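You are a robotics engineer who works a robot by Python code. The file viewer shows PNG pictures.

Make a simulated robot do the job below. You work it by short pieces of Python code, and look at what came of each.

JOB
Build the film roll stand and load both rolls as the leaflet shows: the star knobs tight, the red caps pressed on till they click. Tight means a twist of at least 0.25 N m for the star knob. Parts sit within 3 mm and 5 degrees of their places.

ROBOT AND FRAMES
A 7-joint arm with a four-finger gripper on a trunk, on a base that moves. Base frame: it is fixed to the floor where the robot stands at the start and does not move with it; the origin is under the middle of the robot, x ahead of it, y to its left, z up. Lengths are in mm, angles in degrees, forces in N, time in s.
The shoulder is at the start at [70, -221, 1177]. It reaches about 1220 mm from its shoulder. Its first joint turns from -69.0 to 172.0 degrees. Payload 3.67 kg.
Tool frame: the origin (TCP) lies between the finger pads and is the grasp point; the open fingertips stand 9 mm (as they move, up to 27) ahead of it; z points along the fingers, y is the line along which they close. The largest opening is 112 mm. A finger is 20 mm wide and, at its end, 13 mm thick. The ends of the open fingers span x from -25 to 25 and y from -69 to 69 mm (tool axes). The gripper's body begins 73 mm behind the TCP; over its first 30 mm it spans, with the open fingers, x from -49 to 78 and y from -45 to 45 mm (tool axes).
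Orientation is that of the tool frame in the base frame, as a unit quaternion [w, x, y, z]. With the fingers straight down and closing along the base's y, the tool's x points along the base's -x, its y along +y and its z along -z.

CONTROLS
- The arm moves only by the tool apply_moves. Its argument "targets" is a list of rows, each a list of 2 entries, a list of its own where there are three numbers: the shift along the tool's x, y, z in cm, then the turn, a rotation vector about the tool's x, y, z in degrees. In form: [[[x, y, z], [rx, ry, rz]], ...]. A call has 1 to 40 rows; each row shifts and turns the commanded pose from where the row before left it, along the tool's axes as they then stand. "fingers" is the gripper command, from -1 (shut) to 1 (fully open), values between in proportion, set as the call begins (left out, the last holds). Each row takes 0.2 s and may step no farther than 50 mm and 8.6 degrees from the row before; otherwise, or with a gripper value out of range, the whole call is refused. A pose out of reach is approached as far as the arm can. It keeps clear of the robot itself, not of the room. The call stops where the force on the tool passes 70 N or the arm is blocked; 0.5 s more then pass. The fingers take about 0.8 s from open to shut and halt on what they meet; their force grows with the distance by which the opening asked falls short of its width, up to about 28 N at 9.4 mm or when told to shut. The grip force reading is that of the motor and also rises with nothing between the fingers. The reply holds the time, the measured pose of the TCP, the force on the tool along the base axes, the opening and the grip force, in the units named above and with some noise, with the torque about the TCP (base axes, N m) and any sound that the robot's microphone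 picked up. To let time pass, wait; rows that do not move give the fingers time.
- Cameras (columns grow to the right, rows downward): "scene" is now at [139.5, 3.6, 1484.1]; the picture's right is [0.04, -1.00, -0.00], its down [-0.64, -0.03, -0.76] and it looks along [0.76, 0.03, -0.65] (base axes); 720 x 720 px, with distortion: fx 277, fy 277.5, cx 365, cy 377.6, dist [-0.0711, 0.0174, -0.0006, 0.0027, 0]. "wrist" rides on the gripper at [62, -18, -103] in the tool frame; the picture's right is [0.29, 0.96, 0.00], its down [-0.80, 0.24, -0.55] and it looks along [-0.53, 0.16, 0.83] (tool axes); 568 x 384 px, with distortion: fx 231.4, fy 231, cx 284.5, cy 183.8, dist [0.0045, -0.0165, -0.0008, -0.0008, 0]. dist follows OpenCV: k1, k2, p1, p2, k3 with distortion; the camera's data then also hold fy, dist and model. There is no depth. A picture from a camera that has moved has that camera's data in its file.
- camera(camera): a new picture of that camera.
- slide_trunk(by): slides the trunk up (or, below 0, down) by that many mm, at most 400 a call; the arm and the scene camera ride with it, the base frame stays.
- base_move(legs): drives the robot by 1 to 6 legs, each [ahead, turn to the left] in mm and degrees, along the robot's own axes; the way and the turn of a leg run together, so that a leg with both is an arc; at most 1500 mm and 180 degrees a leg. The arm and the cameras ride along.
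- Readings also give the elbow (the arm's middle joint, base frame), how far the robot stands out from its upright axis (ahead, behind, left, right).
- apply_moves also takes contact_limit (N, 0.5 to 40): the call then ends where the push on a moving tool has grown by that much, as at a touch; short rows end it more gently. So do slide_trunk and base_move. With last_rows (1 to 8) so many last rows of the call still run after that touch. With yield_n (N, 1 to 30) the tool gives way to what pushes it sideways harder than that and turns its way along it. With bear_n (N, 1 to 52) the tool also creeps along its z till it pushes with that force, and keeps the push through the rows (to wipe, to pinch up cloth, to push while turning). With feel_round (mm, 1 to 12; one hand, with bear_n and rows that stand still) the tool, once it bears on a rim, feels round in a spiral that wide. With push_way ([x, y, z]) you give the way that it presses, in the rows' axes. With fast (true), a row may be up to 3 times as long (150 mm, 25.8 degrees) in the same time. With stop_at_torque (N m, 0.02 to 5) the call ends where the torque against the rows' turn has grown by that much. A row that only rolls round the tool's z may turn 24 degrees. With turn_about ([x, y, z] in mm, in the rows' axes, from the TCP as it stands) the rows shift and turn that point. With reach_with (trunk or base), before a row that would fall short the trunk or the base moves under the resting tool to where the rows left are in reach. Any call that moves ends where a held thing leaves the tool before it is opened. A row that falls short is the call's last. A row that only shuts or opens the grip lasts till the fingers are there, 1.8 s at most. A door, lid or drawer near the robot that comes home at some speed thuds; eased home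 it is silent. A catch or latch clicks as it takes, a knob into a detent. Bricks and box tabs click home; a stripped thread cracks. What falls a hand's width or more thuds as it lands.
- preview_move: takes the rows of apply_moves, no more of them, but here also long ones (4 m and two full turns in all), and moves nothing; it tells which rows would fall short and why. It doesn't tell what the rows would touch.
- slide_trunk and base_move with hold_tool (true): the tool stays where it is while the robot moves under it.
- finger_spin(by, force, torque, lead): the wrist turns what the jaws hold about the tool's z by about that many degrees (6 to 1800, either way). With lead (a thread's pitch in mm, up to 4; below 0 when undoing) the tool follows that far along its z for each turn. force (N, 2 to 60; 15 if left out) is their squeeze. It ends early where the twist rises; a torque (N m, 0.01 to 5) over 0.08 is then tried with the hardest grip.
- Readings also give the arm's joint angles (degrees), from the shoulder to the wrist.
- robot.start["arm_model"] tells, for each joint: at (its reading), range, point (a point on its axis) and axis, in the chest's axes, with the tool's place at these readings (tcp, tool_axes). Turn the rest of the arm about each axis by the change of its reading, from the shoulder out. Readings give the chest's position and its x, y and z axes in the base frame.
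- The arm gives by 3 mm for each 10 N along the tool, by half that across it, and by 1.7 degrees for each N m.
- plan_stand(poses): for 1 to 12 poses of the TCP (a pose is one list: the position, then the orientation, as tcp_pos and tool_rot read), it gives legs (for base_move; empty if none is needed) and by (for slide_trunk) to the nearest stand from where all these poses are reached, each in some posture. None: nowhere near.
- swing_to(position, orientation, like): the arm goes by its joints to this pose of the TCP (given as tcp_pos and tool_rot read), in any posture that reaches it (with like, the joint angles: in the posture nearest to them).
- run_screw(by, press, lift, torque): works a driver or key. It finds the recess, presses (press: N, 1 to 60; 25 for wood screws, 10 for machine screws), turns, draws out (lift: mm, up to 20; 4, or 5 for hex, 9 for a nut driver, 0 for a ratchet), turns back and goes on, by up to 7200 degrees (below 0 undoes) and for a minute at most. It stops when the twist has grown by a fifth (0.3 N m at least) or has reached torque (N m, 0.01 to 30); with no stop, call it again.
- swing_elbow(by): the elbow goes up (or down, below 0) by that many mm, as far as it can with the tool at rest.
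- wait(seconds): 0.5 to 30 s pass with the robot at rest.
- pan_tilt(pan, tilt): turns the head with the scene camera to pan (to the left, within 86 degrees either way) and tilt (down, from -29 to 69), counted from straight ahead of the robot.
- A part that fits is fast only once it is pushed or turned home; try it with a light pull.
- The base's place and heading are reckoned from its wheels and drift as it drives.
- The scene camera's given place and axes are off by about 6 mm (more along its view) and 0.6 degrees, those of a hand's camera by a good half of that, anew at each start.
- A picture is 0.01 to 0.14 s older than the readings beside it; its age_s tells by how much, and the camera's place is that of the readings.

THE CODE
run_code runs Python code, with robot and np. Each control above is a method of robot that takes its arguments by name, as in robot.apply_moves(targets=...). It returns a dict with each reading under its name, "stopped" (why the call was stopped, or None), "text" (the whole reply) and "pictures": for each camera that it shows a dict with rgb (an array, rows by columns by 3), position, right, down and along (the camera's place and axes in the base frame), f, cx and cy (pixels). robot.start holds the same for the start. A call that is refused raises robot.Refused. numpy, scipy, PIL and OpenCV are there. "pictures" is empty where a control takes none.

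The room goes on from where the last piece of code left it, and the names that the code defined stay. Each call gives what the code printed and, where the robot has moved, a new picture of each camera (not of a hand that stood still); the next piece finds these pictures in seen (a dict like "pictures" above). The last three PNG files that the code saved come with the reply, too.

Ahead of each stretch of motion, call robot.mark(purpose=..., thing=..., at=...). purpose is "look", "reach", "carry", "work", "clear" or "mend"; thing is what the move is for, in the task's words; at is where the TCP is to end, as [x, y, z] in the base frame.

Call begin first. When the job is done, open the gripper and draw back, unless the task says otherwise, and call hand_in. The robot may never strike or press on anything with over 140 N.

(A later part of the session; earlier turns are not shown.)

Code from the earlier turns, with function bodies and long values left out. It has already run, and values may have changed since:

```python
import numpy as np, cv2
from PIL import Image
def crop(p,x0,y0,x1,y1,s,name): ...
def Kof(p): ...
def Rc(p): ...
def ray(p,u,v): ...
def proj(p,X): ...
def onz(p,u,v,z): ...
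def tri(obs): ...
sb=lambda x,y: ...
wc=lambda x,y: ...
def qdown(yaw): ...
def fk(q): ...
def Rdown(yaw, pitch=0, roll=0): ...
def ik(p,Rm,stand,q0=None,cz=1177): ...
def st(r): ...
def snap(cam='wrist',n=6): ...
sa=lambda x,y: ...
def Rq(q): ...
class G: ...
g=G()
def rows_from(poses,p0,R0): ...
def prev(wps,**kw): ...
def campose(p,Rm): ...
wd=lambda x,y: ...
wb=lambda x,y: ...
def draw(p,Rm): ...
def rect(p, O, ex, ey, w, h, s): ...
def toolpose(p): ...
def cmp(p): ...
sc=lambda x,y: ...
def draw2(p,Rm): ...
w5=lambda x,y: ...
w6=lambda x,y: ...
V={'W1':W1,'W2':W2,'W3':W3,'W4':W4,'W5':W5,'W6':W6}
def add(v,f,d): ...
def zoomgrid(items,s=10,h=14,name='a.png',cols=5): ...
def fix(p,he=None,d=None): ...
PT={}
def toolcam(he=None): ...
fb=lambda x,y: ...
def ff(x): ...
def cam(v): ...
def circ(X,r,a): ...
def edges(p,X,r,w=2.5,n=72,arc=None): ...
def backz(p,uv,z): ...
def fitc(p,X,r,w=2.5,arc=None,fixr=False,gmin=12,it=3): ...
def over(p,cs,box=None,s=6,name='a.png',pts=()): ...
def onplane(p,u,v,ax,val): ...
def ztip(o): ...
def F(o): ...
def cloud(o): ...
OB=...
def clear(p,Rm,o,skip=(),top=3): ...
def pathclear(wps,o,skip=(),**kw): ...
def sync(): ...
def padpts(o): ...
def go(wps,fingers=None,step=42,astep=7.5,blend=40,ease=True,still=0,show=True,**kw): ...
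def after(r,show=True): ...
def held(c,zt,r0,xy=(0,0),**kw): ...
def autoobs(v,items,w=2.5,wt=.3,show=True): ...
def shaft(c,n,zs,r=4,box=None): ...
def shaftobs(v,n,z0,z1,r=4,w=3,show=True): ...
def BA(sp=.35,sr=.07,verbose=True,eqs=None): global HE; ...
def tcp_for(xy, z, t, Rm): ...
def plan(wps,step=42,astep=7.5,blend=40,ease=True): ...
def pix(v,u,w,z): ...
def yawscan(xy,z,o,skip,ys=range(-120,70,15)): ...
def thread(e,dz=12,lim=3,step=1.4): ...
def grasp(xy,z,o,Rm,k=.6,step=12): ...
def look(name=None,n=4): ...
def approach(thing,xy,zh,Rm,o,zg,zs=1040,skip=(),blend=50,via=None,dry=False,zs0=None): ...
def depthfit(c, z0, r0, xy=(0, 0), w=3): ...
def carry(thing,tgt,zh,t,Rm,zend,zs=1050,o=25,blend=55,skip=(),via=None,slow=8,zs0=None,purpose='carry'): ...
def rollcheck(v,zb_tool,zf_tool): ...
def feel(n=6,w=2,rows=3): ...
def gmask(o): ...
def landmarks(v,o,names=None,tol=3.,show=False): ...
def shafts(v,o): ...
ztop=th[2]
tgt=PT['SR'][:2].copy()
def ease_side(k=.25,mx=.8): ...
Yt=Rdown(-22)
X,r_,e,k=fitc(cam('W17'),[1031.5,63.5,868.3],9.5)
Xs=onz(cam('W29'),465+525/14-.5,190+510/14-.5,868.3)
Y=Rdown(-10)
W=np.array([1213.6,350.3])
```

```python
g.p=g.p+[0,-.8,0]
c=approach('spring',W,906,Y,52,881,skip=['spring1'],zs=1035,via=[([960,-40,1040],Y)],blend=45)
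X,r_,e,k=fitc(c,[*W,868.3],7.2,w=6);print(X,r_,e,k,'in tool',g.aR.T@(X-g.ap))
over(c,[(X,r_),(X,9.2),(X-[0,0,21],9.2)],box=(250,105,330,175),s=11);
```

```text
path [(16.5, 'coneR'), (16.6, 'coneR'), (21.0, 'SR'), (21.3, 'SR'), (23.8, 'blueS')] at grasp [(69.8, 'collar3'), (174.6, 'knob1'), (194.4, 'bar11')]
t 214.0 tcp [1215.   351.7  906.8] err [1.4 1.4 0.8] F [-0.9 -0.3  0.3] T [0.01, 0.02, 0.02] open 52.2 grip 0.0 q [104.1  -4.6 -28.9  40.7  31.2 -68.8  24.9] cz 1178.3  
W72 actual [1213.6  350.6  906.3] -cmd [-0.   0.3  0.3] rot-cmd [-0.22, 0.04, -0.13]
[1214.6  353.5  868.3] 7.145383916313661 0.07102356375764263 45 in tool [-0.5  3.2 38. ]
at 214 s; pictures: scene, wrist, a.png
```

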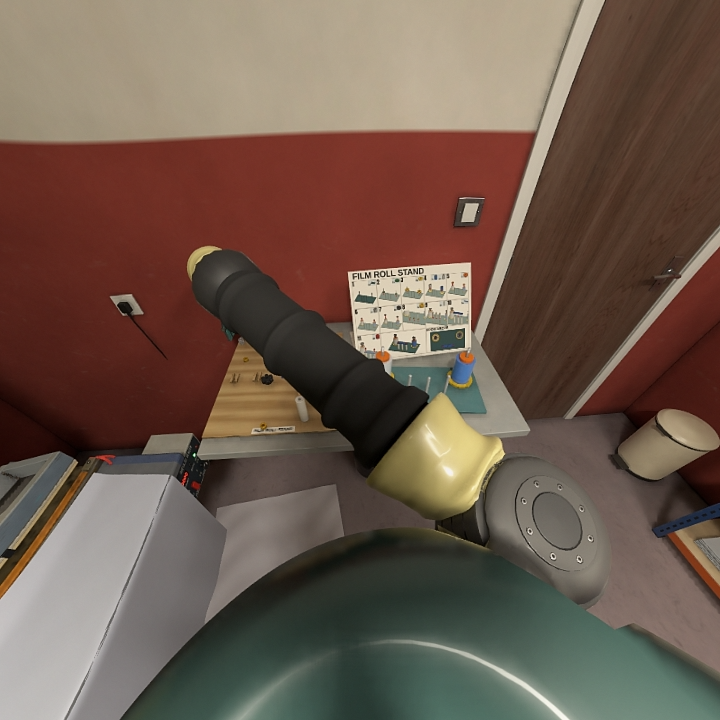

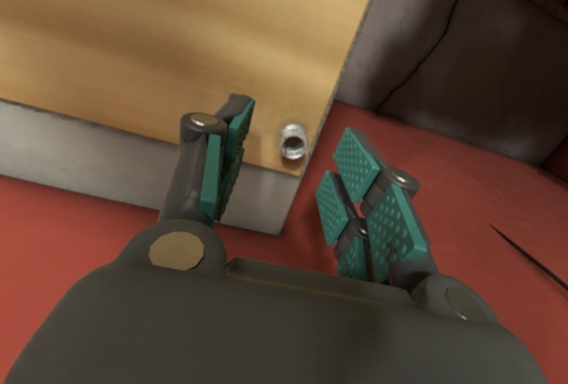

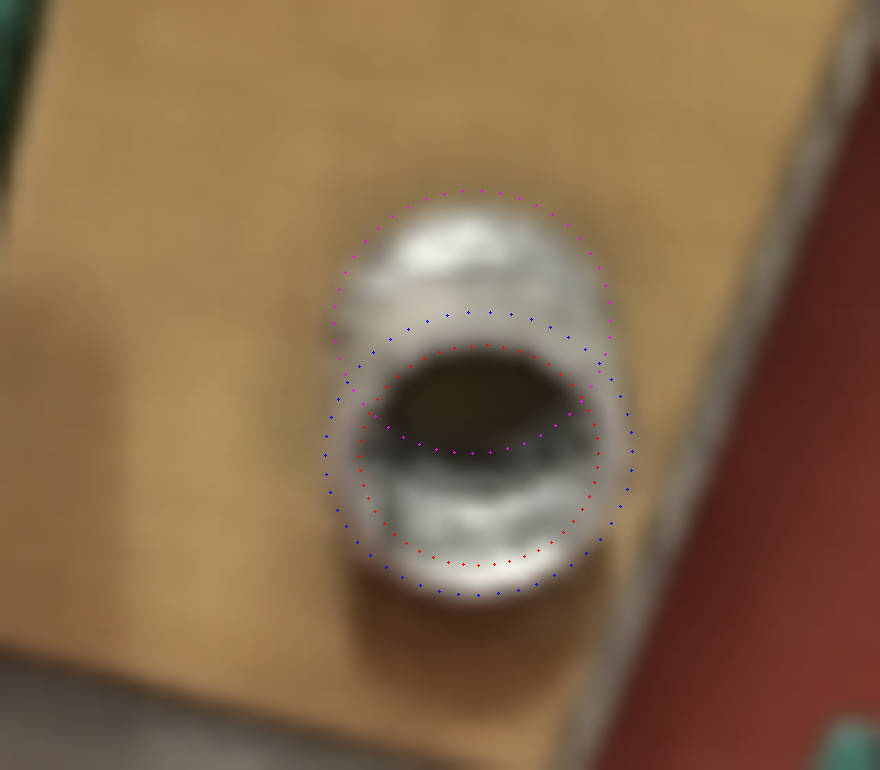

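```python
def grasp(xy,z,o,Rm,k=.9,step=12,pre=None):
    off=(g.ap-g.p)*k;p=np.r_[xy,z]-off
    r=go([(np.r_[p[:2],g.p[2]-(g.p[2]-p[2])*.4],Rm),(p,Rm)],step=step,ease='soft',show=False,blend=5,fingers=None if pre is None else F(pre))
    if r['stopped']: print('STOP',r['stopped']);return
    r=go([],still=1,fingers=F(o));return look()
c=grasp([1214.9,353.5],880.5,8,Y,pre=32)
X,r_,th=held(c,g.ap[2]-868,7.2,w=3)
over(c,[(X,r_),(X,9.2),(X-[0,0,20.5],9.2)],box=(250,115,330,195),s=11);
```

```text
t 216.2 tcp [1215.9  350.8  879. ] err [ 1.  -2.4 -1.2] F [0.2 0.8 0.1] T [-0.02, -0.04, -0.02] open 16.1 grip 18.0 q [101.8  -4.1 -28.6  38.8  31.1 -68.1  25.5] cz 1178.3 ['mean force: [-0.01, -0.08, 0.27]'] 
W73 actual [1216.2  351.9  880.2] -cmd [ 1.3 -1.3 -0. ] rot-cmd [-0.17, 0.07, -0.13]
held [-1.16, -0.67, 12.2] r 8.18 res 0.11 46
at 216 s; pictures: scene, wrist, a.png
```

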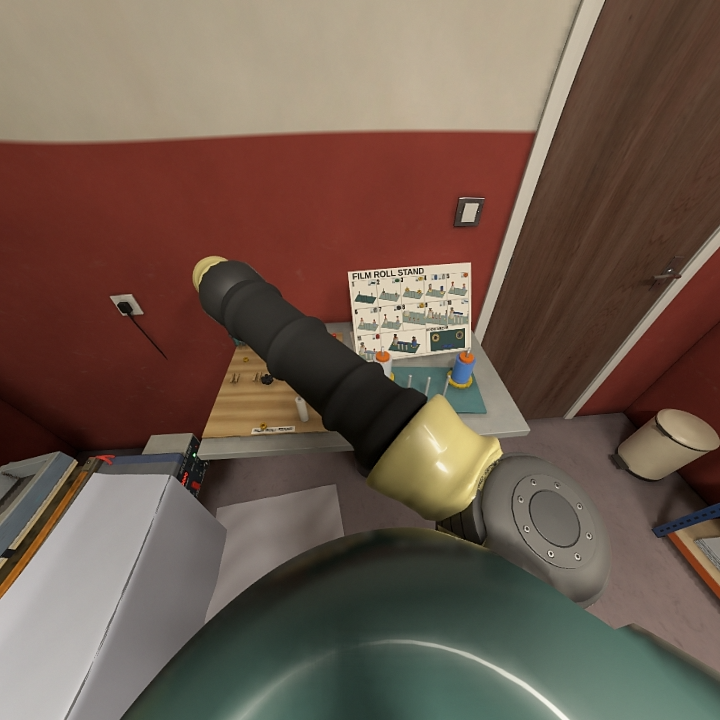

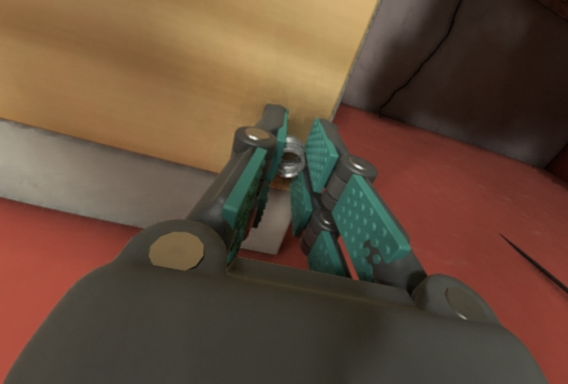

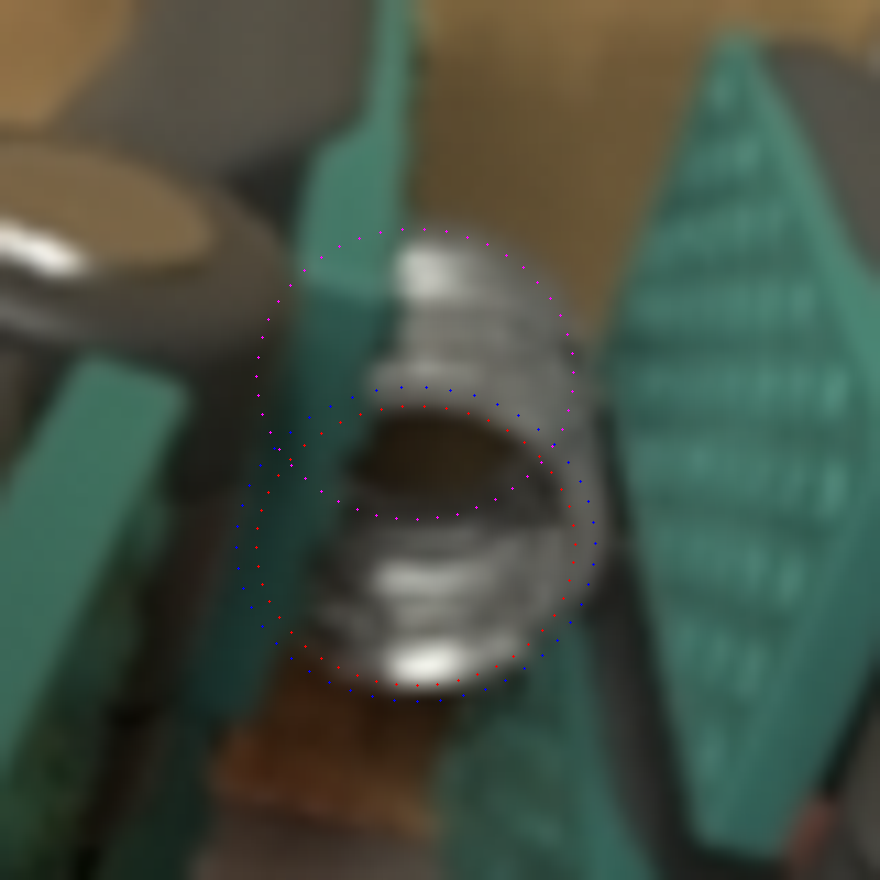

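```python
OB.pop('spring1');t=np.array([-.6,-.1,32.7]);tgt=PT['SL'][:2].copy()
c=carry('spring',tgt,981+t[2]+4,t,Y,980,zs=1050,o=16,blend=60,slow=3)
print('miss',tgt-(g.ap+g.aR@t)[:2])
Xr,rr,e,k=fitc(c,[*tgt,947],20.95,w=4,arc=(150,250),fixr=True);print('cone',Xr,e,k,'miss by cone',Xr[:2]-(g.ap+g.aR@t)[:2])
e=tgt-(g.ap+g.aR@t)[:2]
if np.linalg.norm(e)<2.5:
    r=go([(g.p+[*(e*.6),-3],Y),(np.r_[g.p[:2]+e*.6,984],Y)],step=4.5,contact_limit=4,ease=False,blend=1)
    if not r['stopped']: r=go([(np.r_[g.p[:2],976],Y)],step=1.3,contact_limit=3,ease=False)
    c=look();print('spring foot z',g.ap[2]-t[2])
```

```text
path [(13.8, 'SL'), (47.2, 'coneL'), (55.2, 'whiteS'), (75.8, 'collar3')]
t 221.5 tcp [ 895.3 -101.  1018.6] err [-0.1  0.6  0.9] F [ 0.2  0.  -0.1] T [0.01, -0.06, 0.0] open 16.1 grip 17.8 q [150.1   4.2 -38.5 121.5  26.5 -35.1 -17.6] cz 1177.8  
W74 actual [ 894.8 -101.3 1018.3] -cmd [-0.6  0.2  0.6] rot-cmd [-0.18, 0.17, -0.15]
miss [ 0.7 -0.1]
cone [ 894.5 -102.4  947. ] 0.09072804393251488 59 miss by cone [-0.8 -0.7]
t 223.5 tcp [ 895.2 -102.   985.6] err [-0.7 -0.4  1.6] F [-0.1  0.9  0.3] T [0.0, 0.0, 0.02] open 16.1 grip 17.8 q [147.9   6.6 -37.  121.7  27.2 -31.4 -18.2] cz 1177.8  
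t 225.2 tcp [ 896.4 -102.9  980.6] err [ 0.5 -1.3  1. ] F [-1.5  0.3  1.6] T [-0.01, 0.03, -0.01] open 16.1 grip 17.8 q [147.6   7.  -36.7 121.7  27.2 -30.9 -18.2] cz 1177.7 ["stopped in row 6: the force on the tool changed by as much as was asked; the commanded pose now lies on the row's line, as far along as the tool got"] 
W75 actual [ 896.  -102.6  979.6] -cmd [ 0.1 -1.   0. ] rot-cmd [-0.22, 0.02, -0.14]
spring foot z 946.8512302658053
at 225 s; pictures: scene, wrist
```

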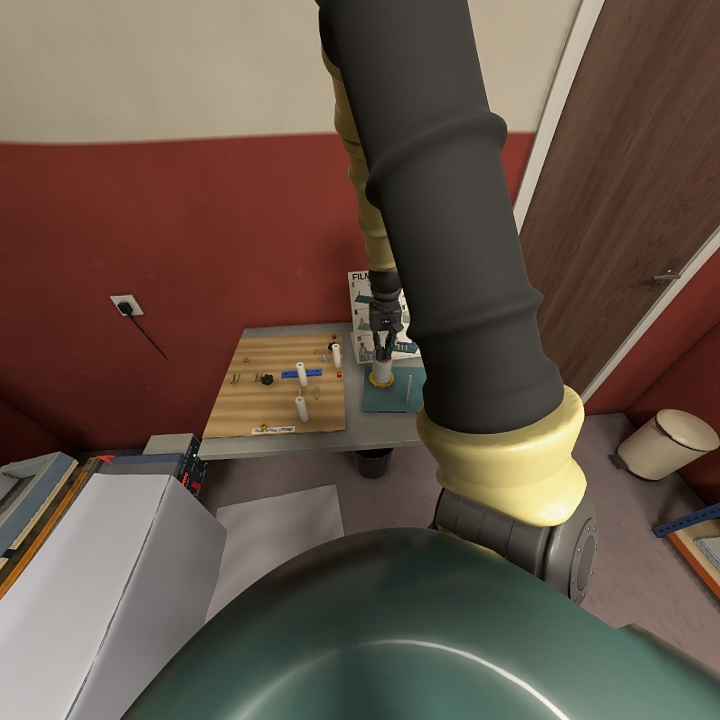

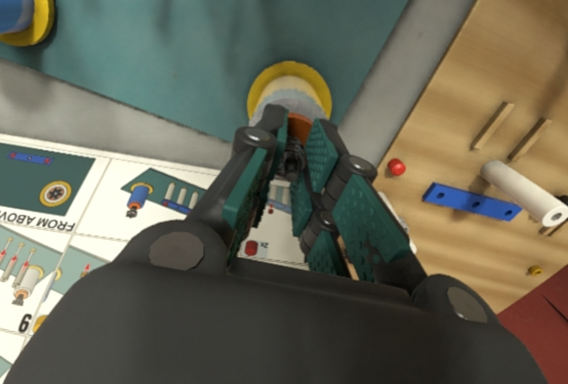

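```python
robot.mark(purpose='clear',thing='spring',at=[*tgt,1030])
r=go([],still=1,fingers=F(30));g.last=18.5
c=look()
over(c,[([*tgt,967.5],9.2),([*tgt,967.5],7.2),([*tgt,947],21),([*tgt,981],3.5)],box=(250,105,335,205),s=9);
OB['springL']=[*tgt,9.5,968]
yawscan([1032,63.3],880.5,30,['spring2'],range(-150,80,10))
```

```text
t 225.8 tcp [ 895.3 -102.3  978.8] err [-0.6 -0.7 -0.8] F [0.3 0.2 0.4] T [0.0, 0.0, 0.0] open 30.1 grip 0.2 q [147.6   7.  -36.7 121.8  27.2 -30.8 -18.2] cz 1177.7 ['mean force: [-0.01, -0.01, 0.65]'] 
W76 actual [ 894.6 -101.9  980.2] -cmd [-1.3 -0.3  0.7] rot-cmd [-0.09, 0.14, -0.17]
[(-150, (9.6, 'bar0')), (-140, (12.7, 'bar0')), (-130, (15.2, 'collar2')), (-120, (11.4, 'collar2')), (-110, (10.4, 'collar2')), (-100, (7.2, 'roller3')), (-90, (2.9, 'roller3')), (-80, (-4.4, 'roller3')), (-70, (-5.5, 'roller3')), (-60, (-1.3, 'roller3')), (-50, (1.6, 'roller3')), (-40, (2.6, 'roller3')), (-30, (1.5, 'roller3')), (-20, (-1.1, 'roller3')), (-10, (-4.7, 'roller3')), (0, (-5.2, 'roller3')), (10, (1.7, 'roller3')), (20, (6.5, 'roller3')), (30, (9.6, 'bar0')), (40, (12.7, 'bar0')), (50, (15.2, 'collar2')), (60, (11.4, 'collar2')), (70, (10.4, 'collar2'))]
at 226 s; pictures: scene, wrist, a.png
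```

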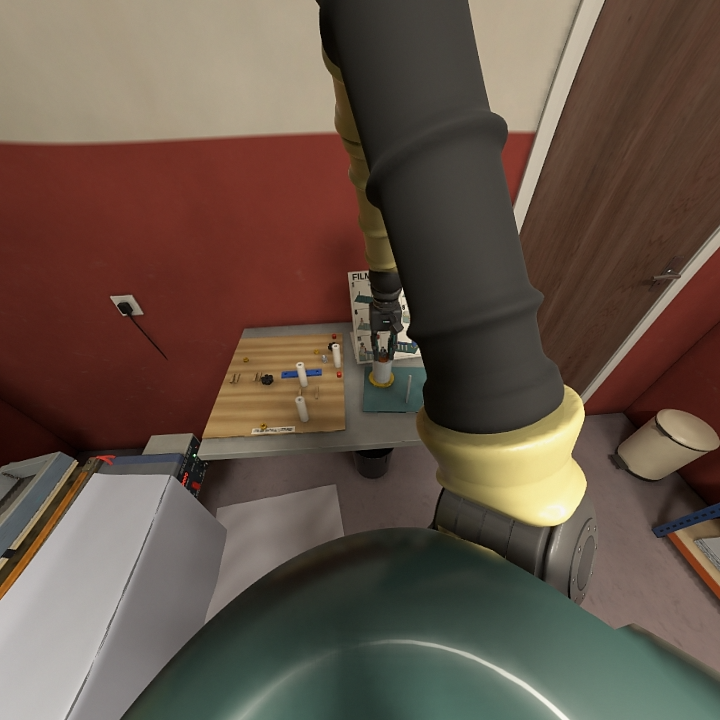

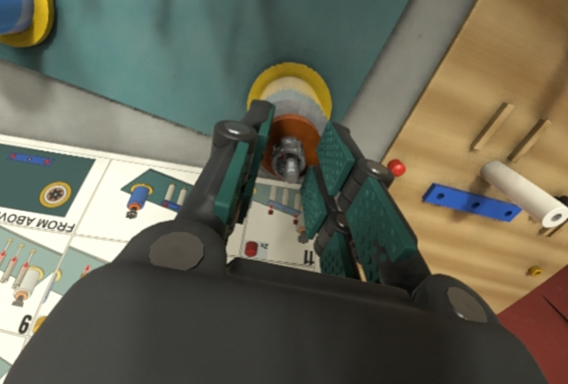

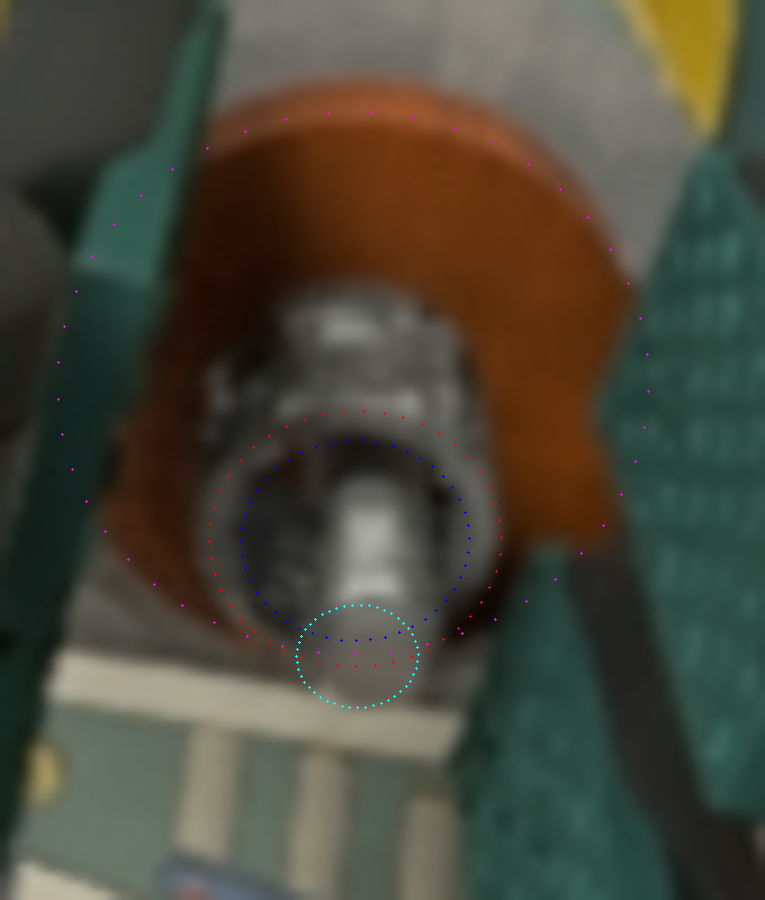

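```python
Y=Rdown(45);W=np.array([1032,63.3])
c=approach('spring',W,903,Y,30,880.5,skip=['spring2'],zs=1020,zs0=1040,blend=40)
X,r_,e,k=fitc(c,[*W,868],7.2,w=5);print(X,r_,e,k,'in tool',g.aR.T@(X-g.ap))
over(c,[(X,r_),(X,9.2),(X-[0,0,20.5],9.2)],box=(250,105,330,175),s=11);
```

```text
path [(9.6, 'springL'), (9.7, 'springL'), (11.5, 'SL'), (11.6, 'SL'), (15.3, 'roller3')] at grasp [(15.1, 'bar0'), (15.3, 'roller3'), (17.5, 'collar2')]
t 229.3 tcp [1031.9   62.1  903.6] err [-0.1 -1.2  0.6] F [ 0.1 -0.6  0. ] T [0.01, 0.04, 0.01] open 30.1 grip 0.1 q [133.8  10.6 -17.4 100.    9.8 -33.4 -42.5] cz 1177.4  
W77 actual [1031.7   63.6  902.4] -cmd [-0.3  0.3 -0.6] rot-cmd [0.08, -0.04, 0.1]
[1031.7   63.   868. ] 8.198992437405252 0.19795430193476848 62 in tool [ 0.4 -0.5 34.4]
at 229 s; pictures: scene, wrist, a.png
```

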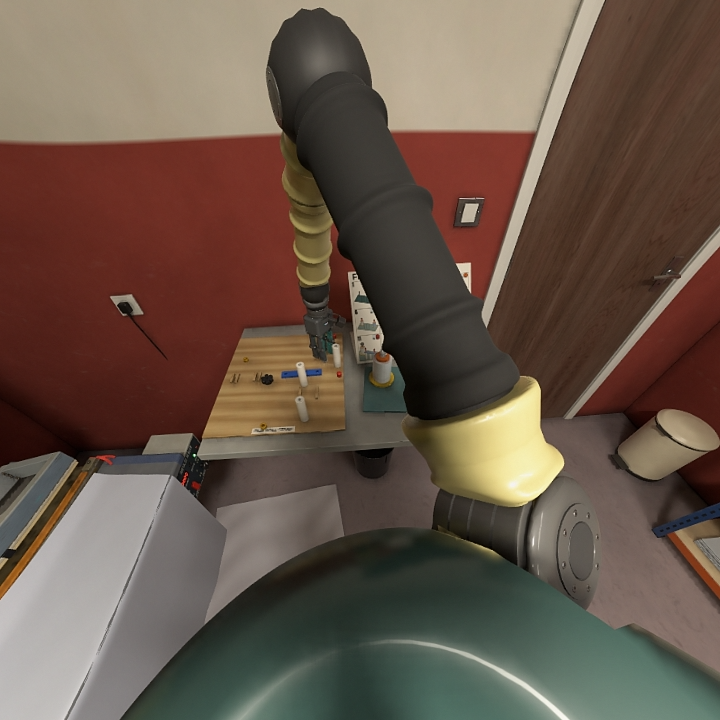

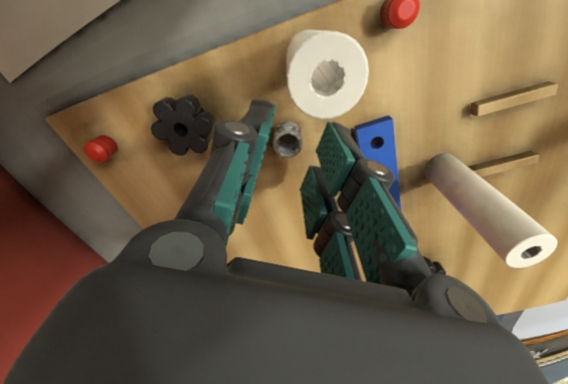

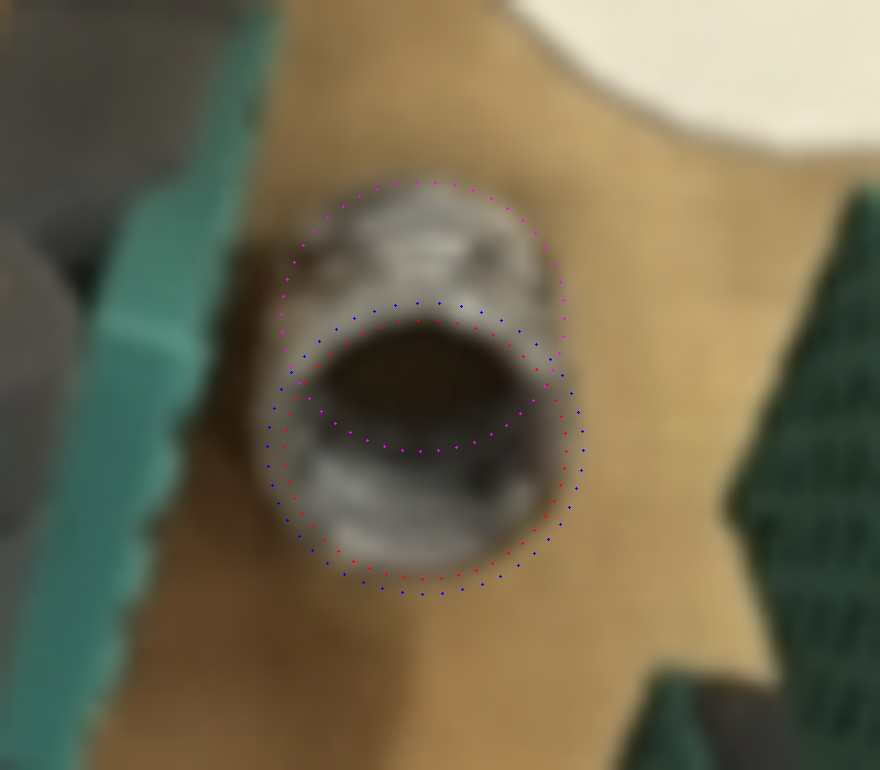

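```python
c=grasp([1031.7,62.1],880.5,8,Y)
zt=g.ap[2];OB.pop('spring2')
im=over(c,[(g.ap+g.aR@[-.3,0,zt-868],7.2),(g.ap+g.aR@[-.3,0,zt-868],9.2),(g.ap+g.aR@[-.3,0,zt-847.5],9.2)],box=(250,115,330,195),s=9);
assert 14<g.r['opening']<18
t=np.array([-.3,0,zt-847.5]);tgt=PT['SR'][:2].copy();Y=Rdown(-12)
c=carry('spring',tgt,981+t[2]+4,t,Y,980,zs=1055,o=16,blend=50,slow=3)
e=tgt-(g.ap+g.aR@t)[:2];print('miss',e)
for n,a,b in [('P3',865,940),('P2',865,935),('P1',865,930)]:shaftobs(g.v,n,a,b)
over(c,[([*tgt,947],21),(g.ap+g.aR@t,9.2),(g.ap+g.aR@(t-[0,0,20.5]),9.2)],box=(250,85,330,195),s=8,name='b.png');
```

```text
t 232.1 tcp [1031.4   62.4  882. ] err [-0.6  0.6  1. ] F [-0.7 -0.7  0.5] T [-0.02, 0.02, 0.0] open 15.4 grip 16.4 q [131.7  10.9 -17.2  99.6  11.  -31.9 -43.5] cz 1179.3 ['mean force: [0.14, -0.05, 0.19]'] 
W78 actual [1032.5   63.1  881.1] -cmd [0.5 1.3 0.1] rot-cmd [0.11, -0.04, 0.15]
path [(12.8, 'roller3'), (14.5, 'SR'), (28.7, 'knob2'), (29.1, 'collar2')]
t 237.0 tcp [ 827.3 -342.1 1019.8] err [ 0.4 -0.5  1.2] F [-1.1  0.6  0.2] T [-0.03, -0.01, -0.06] open 15.4 grip 17.0 q [159.3  19.4 -59.9 120.8  15.4 -33.3 -31.9] cz 1179.6  
W79 actual [ 826.  -342.6 1018.7] -cmd [-0.9 -1.   0.1] rot-cmd [-0.16, 0.05, 0.07]
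miss [0.9 1.1]
W79 P3 off 0.92 sd 0.09 width 8.27 d [-0.9 -0.1]
W79 P2 off 0.74 sd 0.05 width 8.09 d [-0.7  0. ]
W79 P1 off 0.65 sd 0.06 width 8.04 d [-0.6  0.1]
at 237 s; pictures: scene, wrist, a.png, b.png
```

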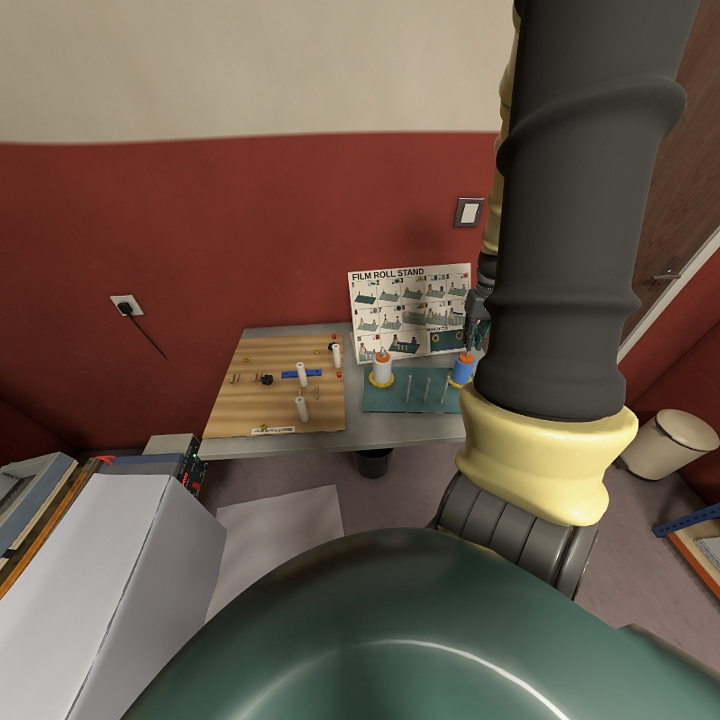

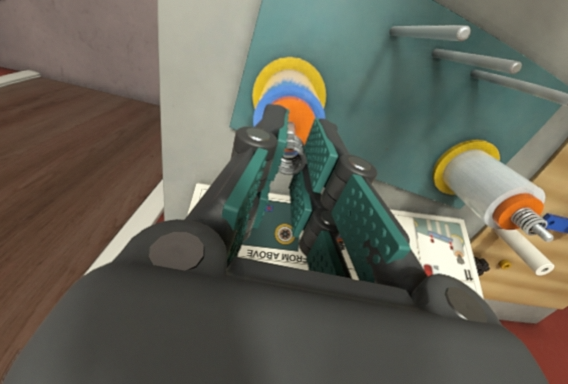

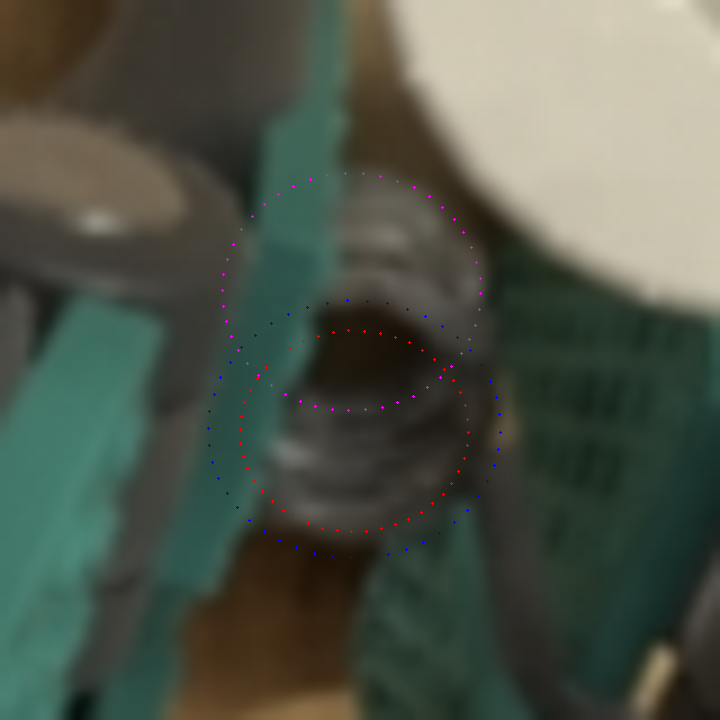

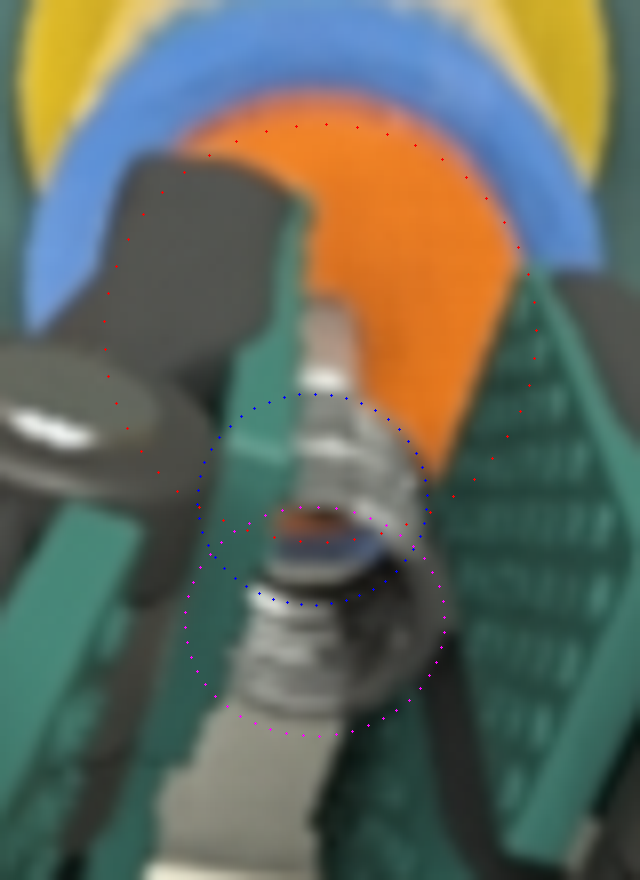

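```python
e=np.array([.9,.6])
r=go([(g.p+[*e,-3],Y),(np.r_[g.p[:2]+e,985],Y)],step=4.5,contact_limit=4,ease=False,blend=1,show=False);print(r['stopped'])
if not r['stopped']: r=go([(np.r_[g.p[:2],976],Y)],step=1.3,contact_limit=3,ease=False)
c=look();print('spring foot z',g.ap[2]-t[2])
if g.ap[2]-t[2]<949.5:
    robot.mark(purpose='clear',thing='spring',at=[*tgt,1030])
    r=go([],still=1,fingers=F(50));g.last=18.5;c=look();OB['springR']=[*tgt,9.5,968]
    over(c,[([*tgt,967.5],9.2),([*tgt,967.5],7.2),([*tgt,947],21),([*tgt,981],3.5)],box=(250,105,335,205),s=8);
crop(V['W17'],465,10,568,125,8,'b.png');crop(V['W77'],140,85,225,165,10,'c.png')
```

```text
None
t 240.3 tcp [ 827.8 -340.5  982.8] err [-0.   0.5  1.1] F [-0.9  1.2  1.6] T [0.01, -0.01, -0.02] open 15.4 grip 16.7 q [157.6  22.7 -58.3 121.   15.7 -29.3 -32. ] cz 1179.7 ["stopped in row 5: the force on the tool changed by as much as was asked; the commanded pose now lies on the row's line, as far along as the tool got"] 
W80 actual [ 827.5 -342.2  981.7] -cmd [-0.3 -1.2 -0. ] rot-cmd [-0.16, 0.16, 0.14]
spring foot z 948.0689644408753
t 241.1 tcp [ 828.1 -340.2  982.5] err [0.3 0.8 0.8] F [ 0.4 -0.2 -0.3] T [0.01, 0.02, 0.0] open 49.7 grip 0.1 q [157.6  22.7 -58.2 121.   15.7 -29.4 -32. ] cz 1179.6 ['mean force: [-0.05, -0.04, 0.24]'] 
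W81 actual [ 827.8 -342.   981.4] -cmd [-0.  -0.9 -0.3] rot-cmd [-0.13, 0.19, 0.14]
at 241 s; pictures: scene, wrist, a.png, b.png, c.png
```

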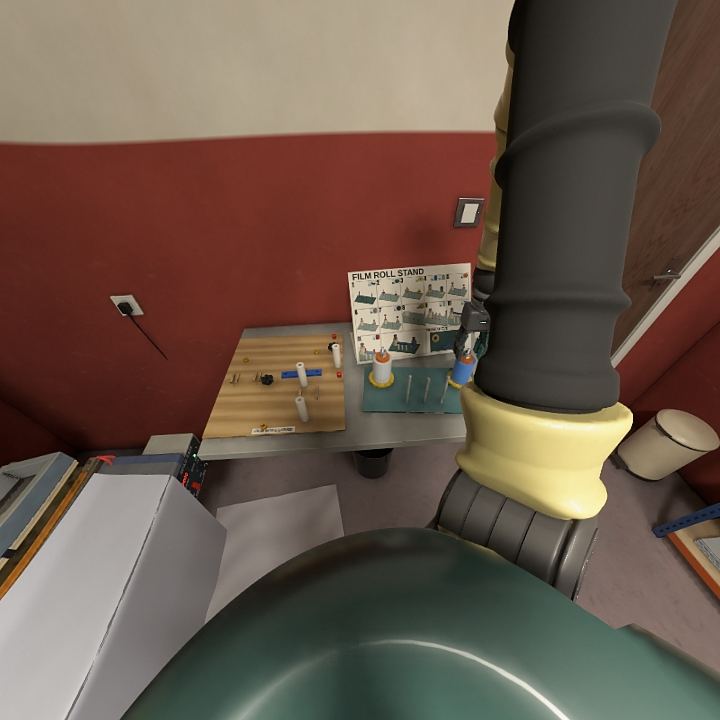

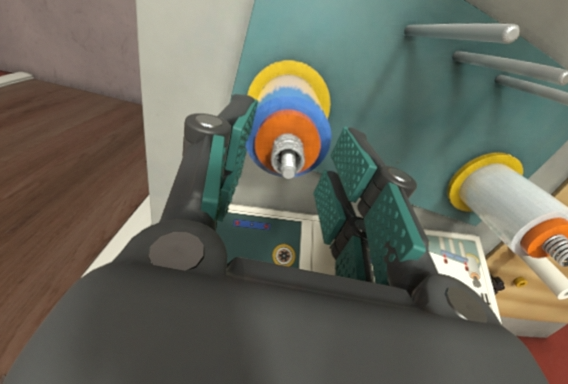

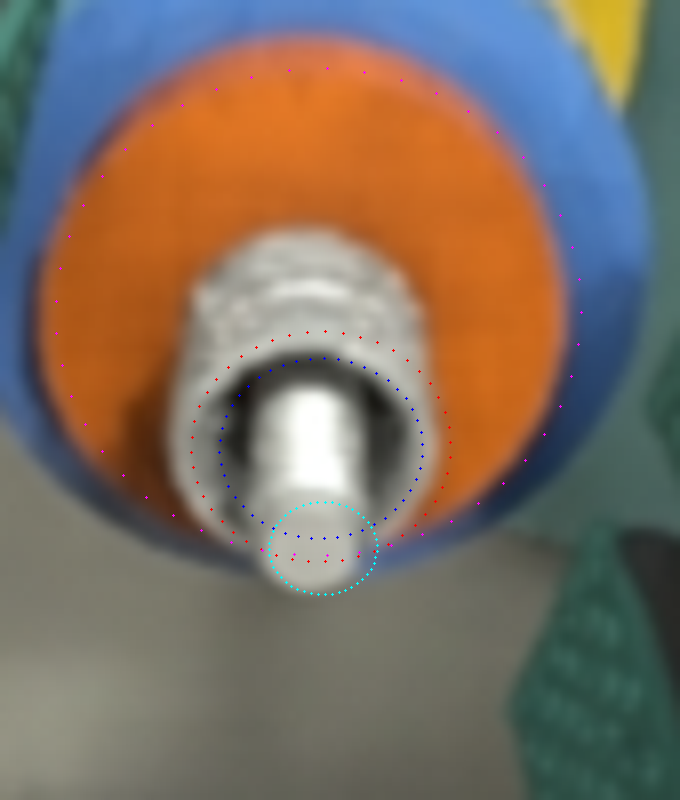

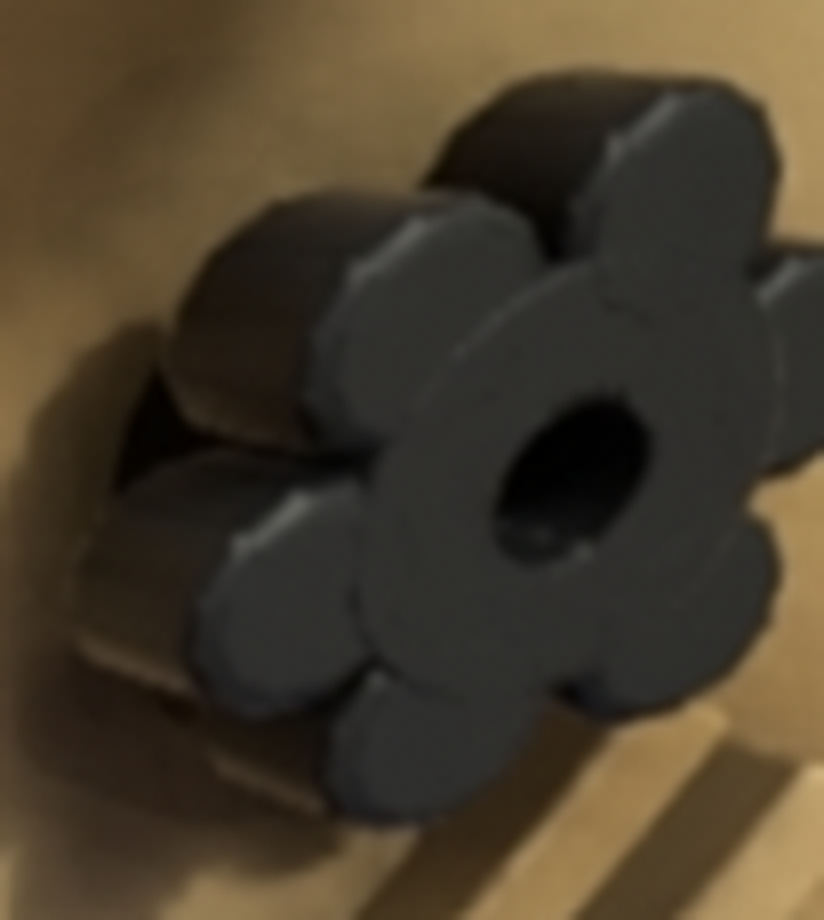

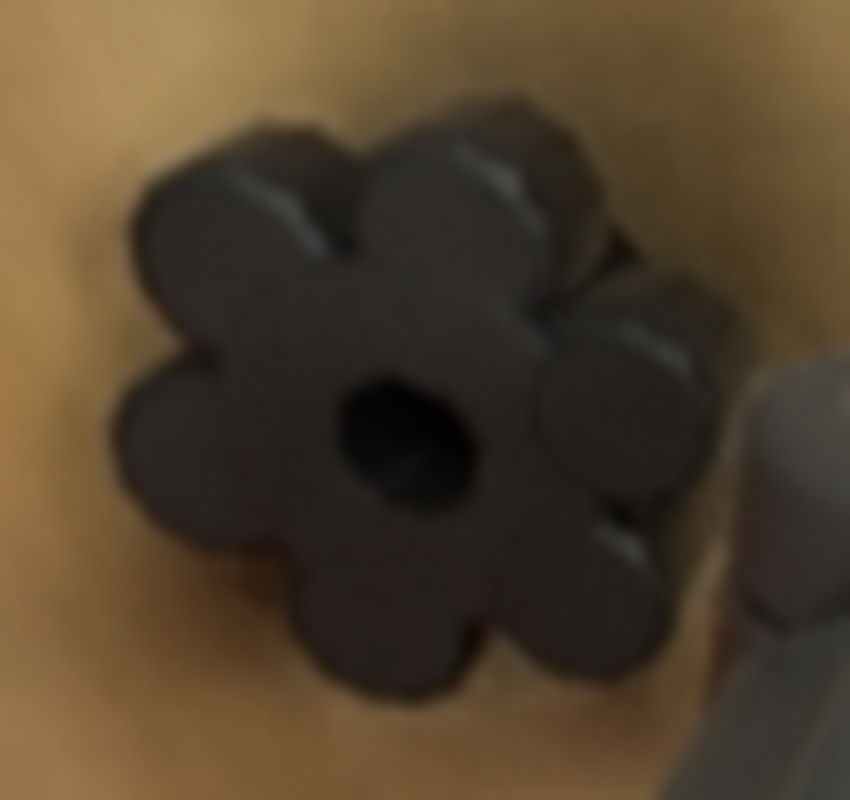

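```python
o1=[(cam('W17'),465+573/8-.5,10+480/8-.5),(cam('W23'),159.5,150.5),(cam('W16'),506,68),(cam('W35'),320,200.5)]
K1=tri(o1);print(K1)
o2=[(cam('W77'),140+407/10-.5,85+445/10-.5),(cam('W3'),453.2,108.7),(cam('W17'),68,212)]
K2=tri(o2);print(K2)
def topview(c,X,h=28,s=12,gain=2.5):
    im=rect(c,np.array(X)+[-h,h,0],[0,-1,0],[1,0,0],2*h,2*h,s);return np.clip(im.astype(float)*gain,0,255).astype(np.uint8)
Image.fromarray(np.hstack([topview(cam('W17'),K1[0]),topview(cam('W77'),K2[0])])).save('a.png')
```

```text
(array([977.9, 257.1, 865.9]), [0.1, 0.9, 0.7, 1.3])
(array([1086.4,   21.5,  867.2]), [0.8, 0.6, 0.5])
at 241 s; pictures: a.png
```

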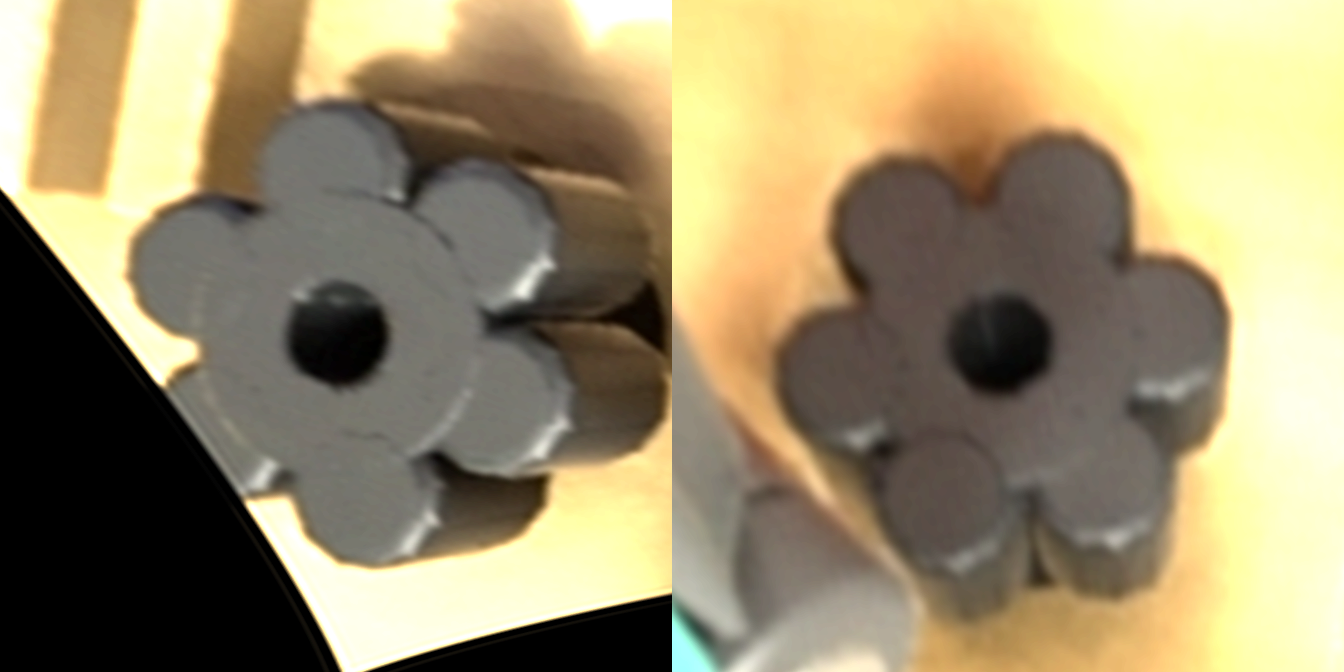

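```python
OB['knob1']=[977.6,256.5,19.5,867];OB['knob2']=[1086.8,22,19.5,867]
Y=Rdown(-55.5);W=np.array([977.6,256.5])
c=approach('star knob',W,903,Y,50,883.3,skip=['knob1'],zs=1040,blend=45)
X,r_,e,k=fitc(c,[*W,867],4.1,w=4,gmin=6);print(X,r_,e,k,'in tool',g.aR.T@(X-g.ap))
im=topview(c,X,s=14,gain=2)
for a in np.radians(4.5+60*np.arange(6)):cv2.circle(im,(int(392-14*13.7*np.sin(a)),int(392-14*13.7*np.cos(a))),int(5.7*14),(255,0,0),1)
Image.fromarray(im).save('a.png')
```

```text
path [(17.8, 'springR'), (17.8, 'springR'), (21.4, 'SR'), (21.4, 'SR'), (27.7, 'bar11')] at grasp [(18.3, 'bar11'), (24.4, 'bar10'), (32.0, 'bar9')]
t 246.1 tcp [977.2 257.1 903.2] err [-0.4  0.6  0.2] F [ 0.5 -0.1  0.2] T [0.02, -0.01, -0.01] open 49.7 grip 0.0 q [130.2 -10.7 -15.4  98.2  30.9 -38.1  58.4] cz 1179.3  
W82 actual [978.  257.1 901.9] -cmd [ 0.4  0.6 -1.1] rot-cmd [-0.18, 0.19, 0.32]
[978.3 257.6 867. ] 4.393185250825242 0.08151132918756598 72 in tool [ 0.2  0.7 34.9]
at 246 s; pictures: scene, wrist, a.png
```

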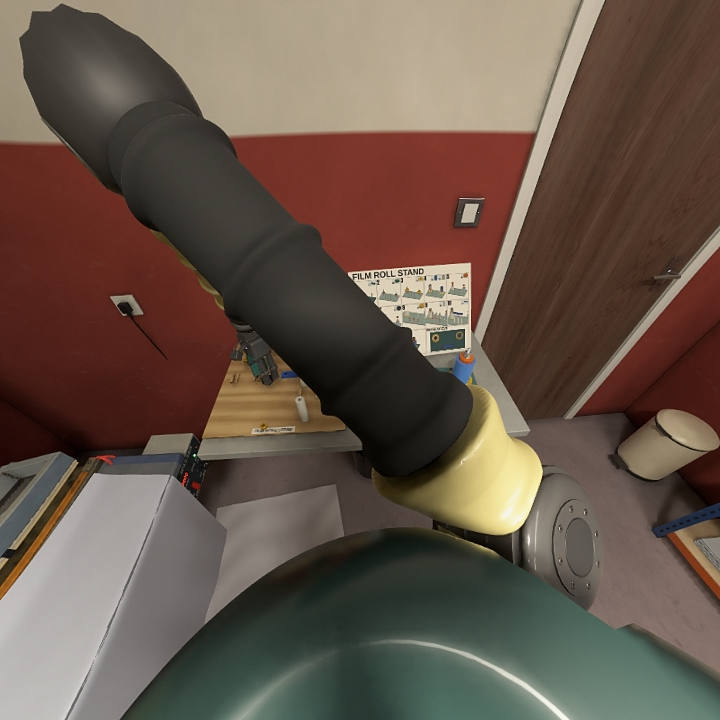

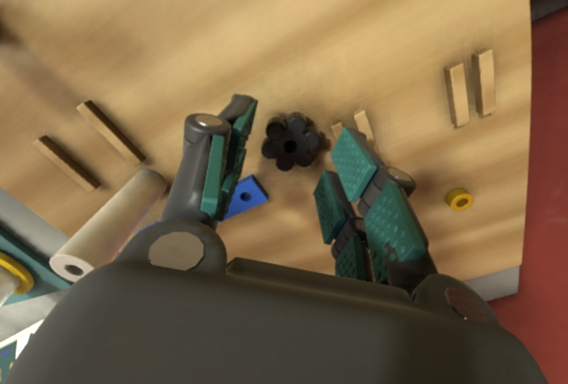

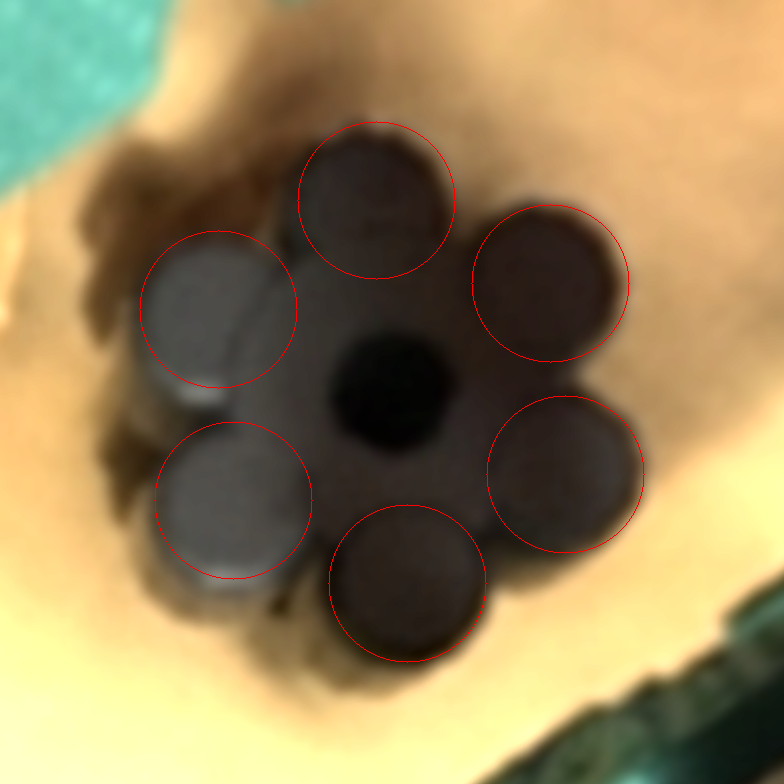

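```python
c=grasp([978.3,257.6],883.3,26,Y)
zt=g.ap[2];ztop=zt-867
X,r_,th=held(c,ztop,4.35,gmin=6);OB.pop('knob1')
t=np.array([th[0],th[1],zt-847.5]);tgt=PT['SL'][:2].copy();Y=Rdown(95)
wp=[([*g.p[:2],1055],None),(tcp_for(tgt,1055,t,Y),Y),(tcp_for(tgt,1020,t,Y),Y)]
prev(wp,blend=50);print(pathclear(wp,34,blend=50))
over(c,[(X,r_),(X,19.4)],box=(240,105,340,205),s=8);
```

```text
t 248.5 tcp [978.1 256.7 883.3] err [ 0.1 -0.4 -1. ] F [ 0.1  0.2 -0.2] T [-0.02, 0.0, 0.02] open 36.6 grip 26.8 q [128.6 -10.3 -15.   97.9  31.1 -36.7  58.2] cz 1179.3 ['mean force: [-0.07, -0.02, 0.08]'] 
W83 actual [977.1 256.  883.8] -cmd [-0.8 -1.1 -0.5] rot-cmd [-0.25, 0.04, 0.35]
held [-0.78, -0.1, 16.85] r 4.48 res 0.11 72
every row is in reach
[(17.6, 'SL'), (26.2, 'springL'), (29.1, 'bar11'), (34.1, 'bar10')]
at 249 s; pictures: scene, wrist, a.png
```

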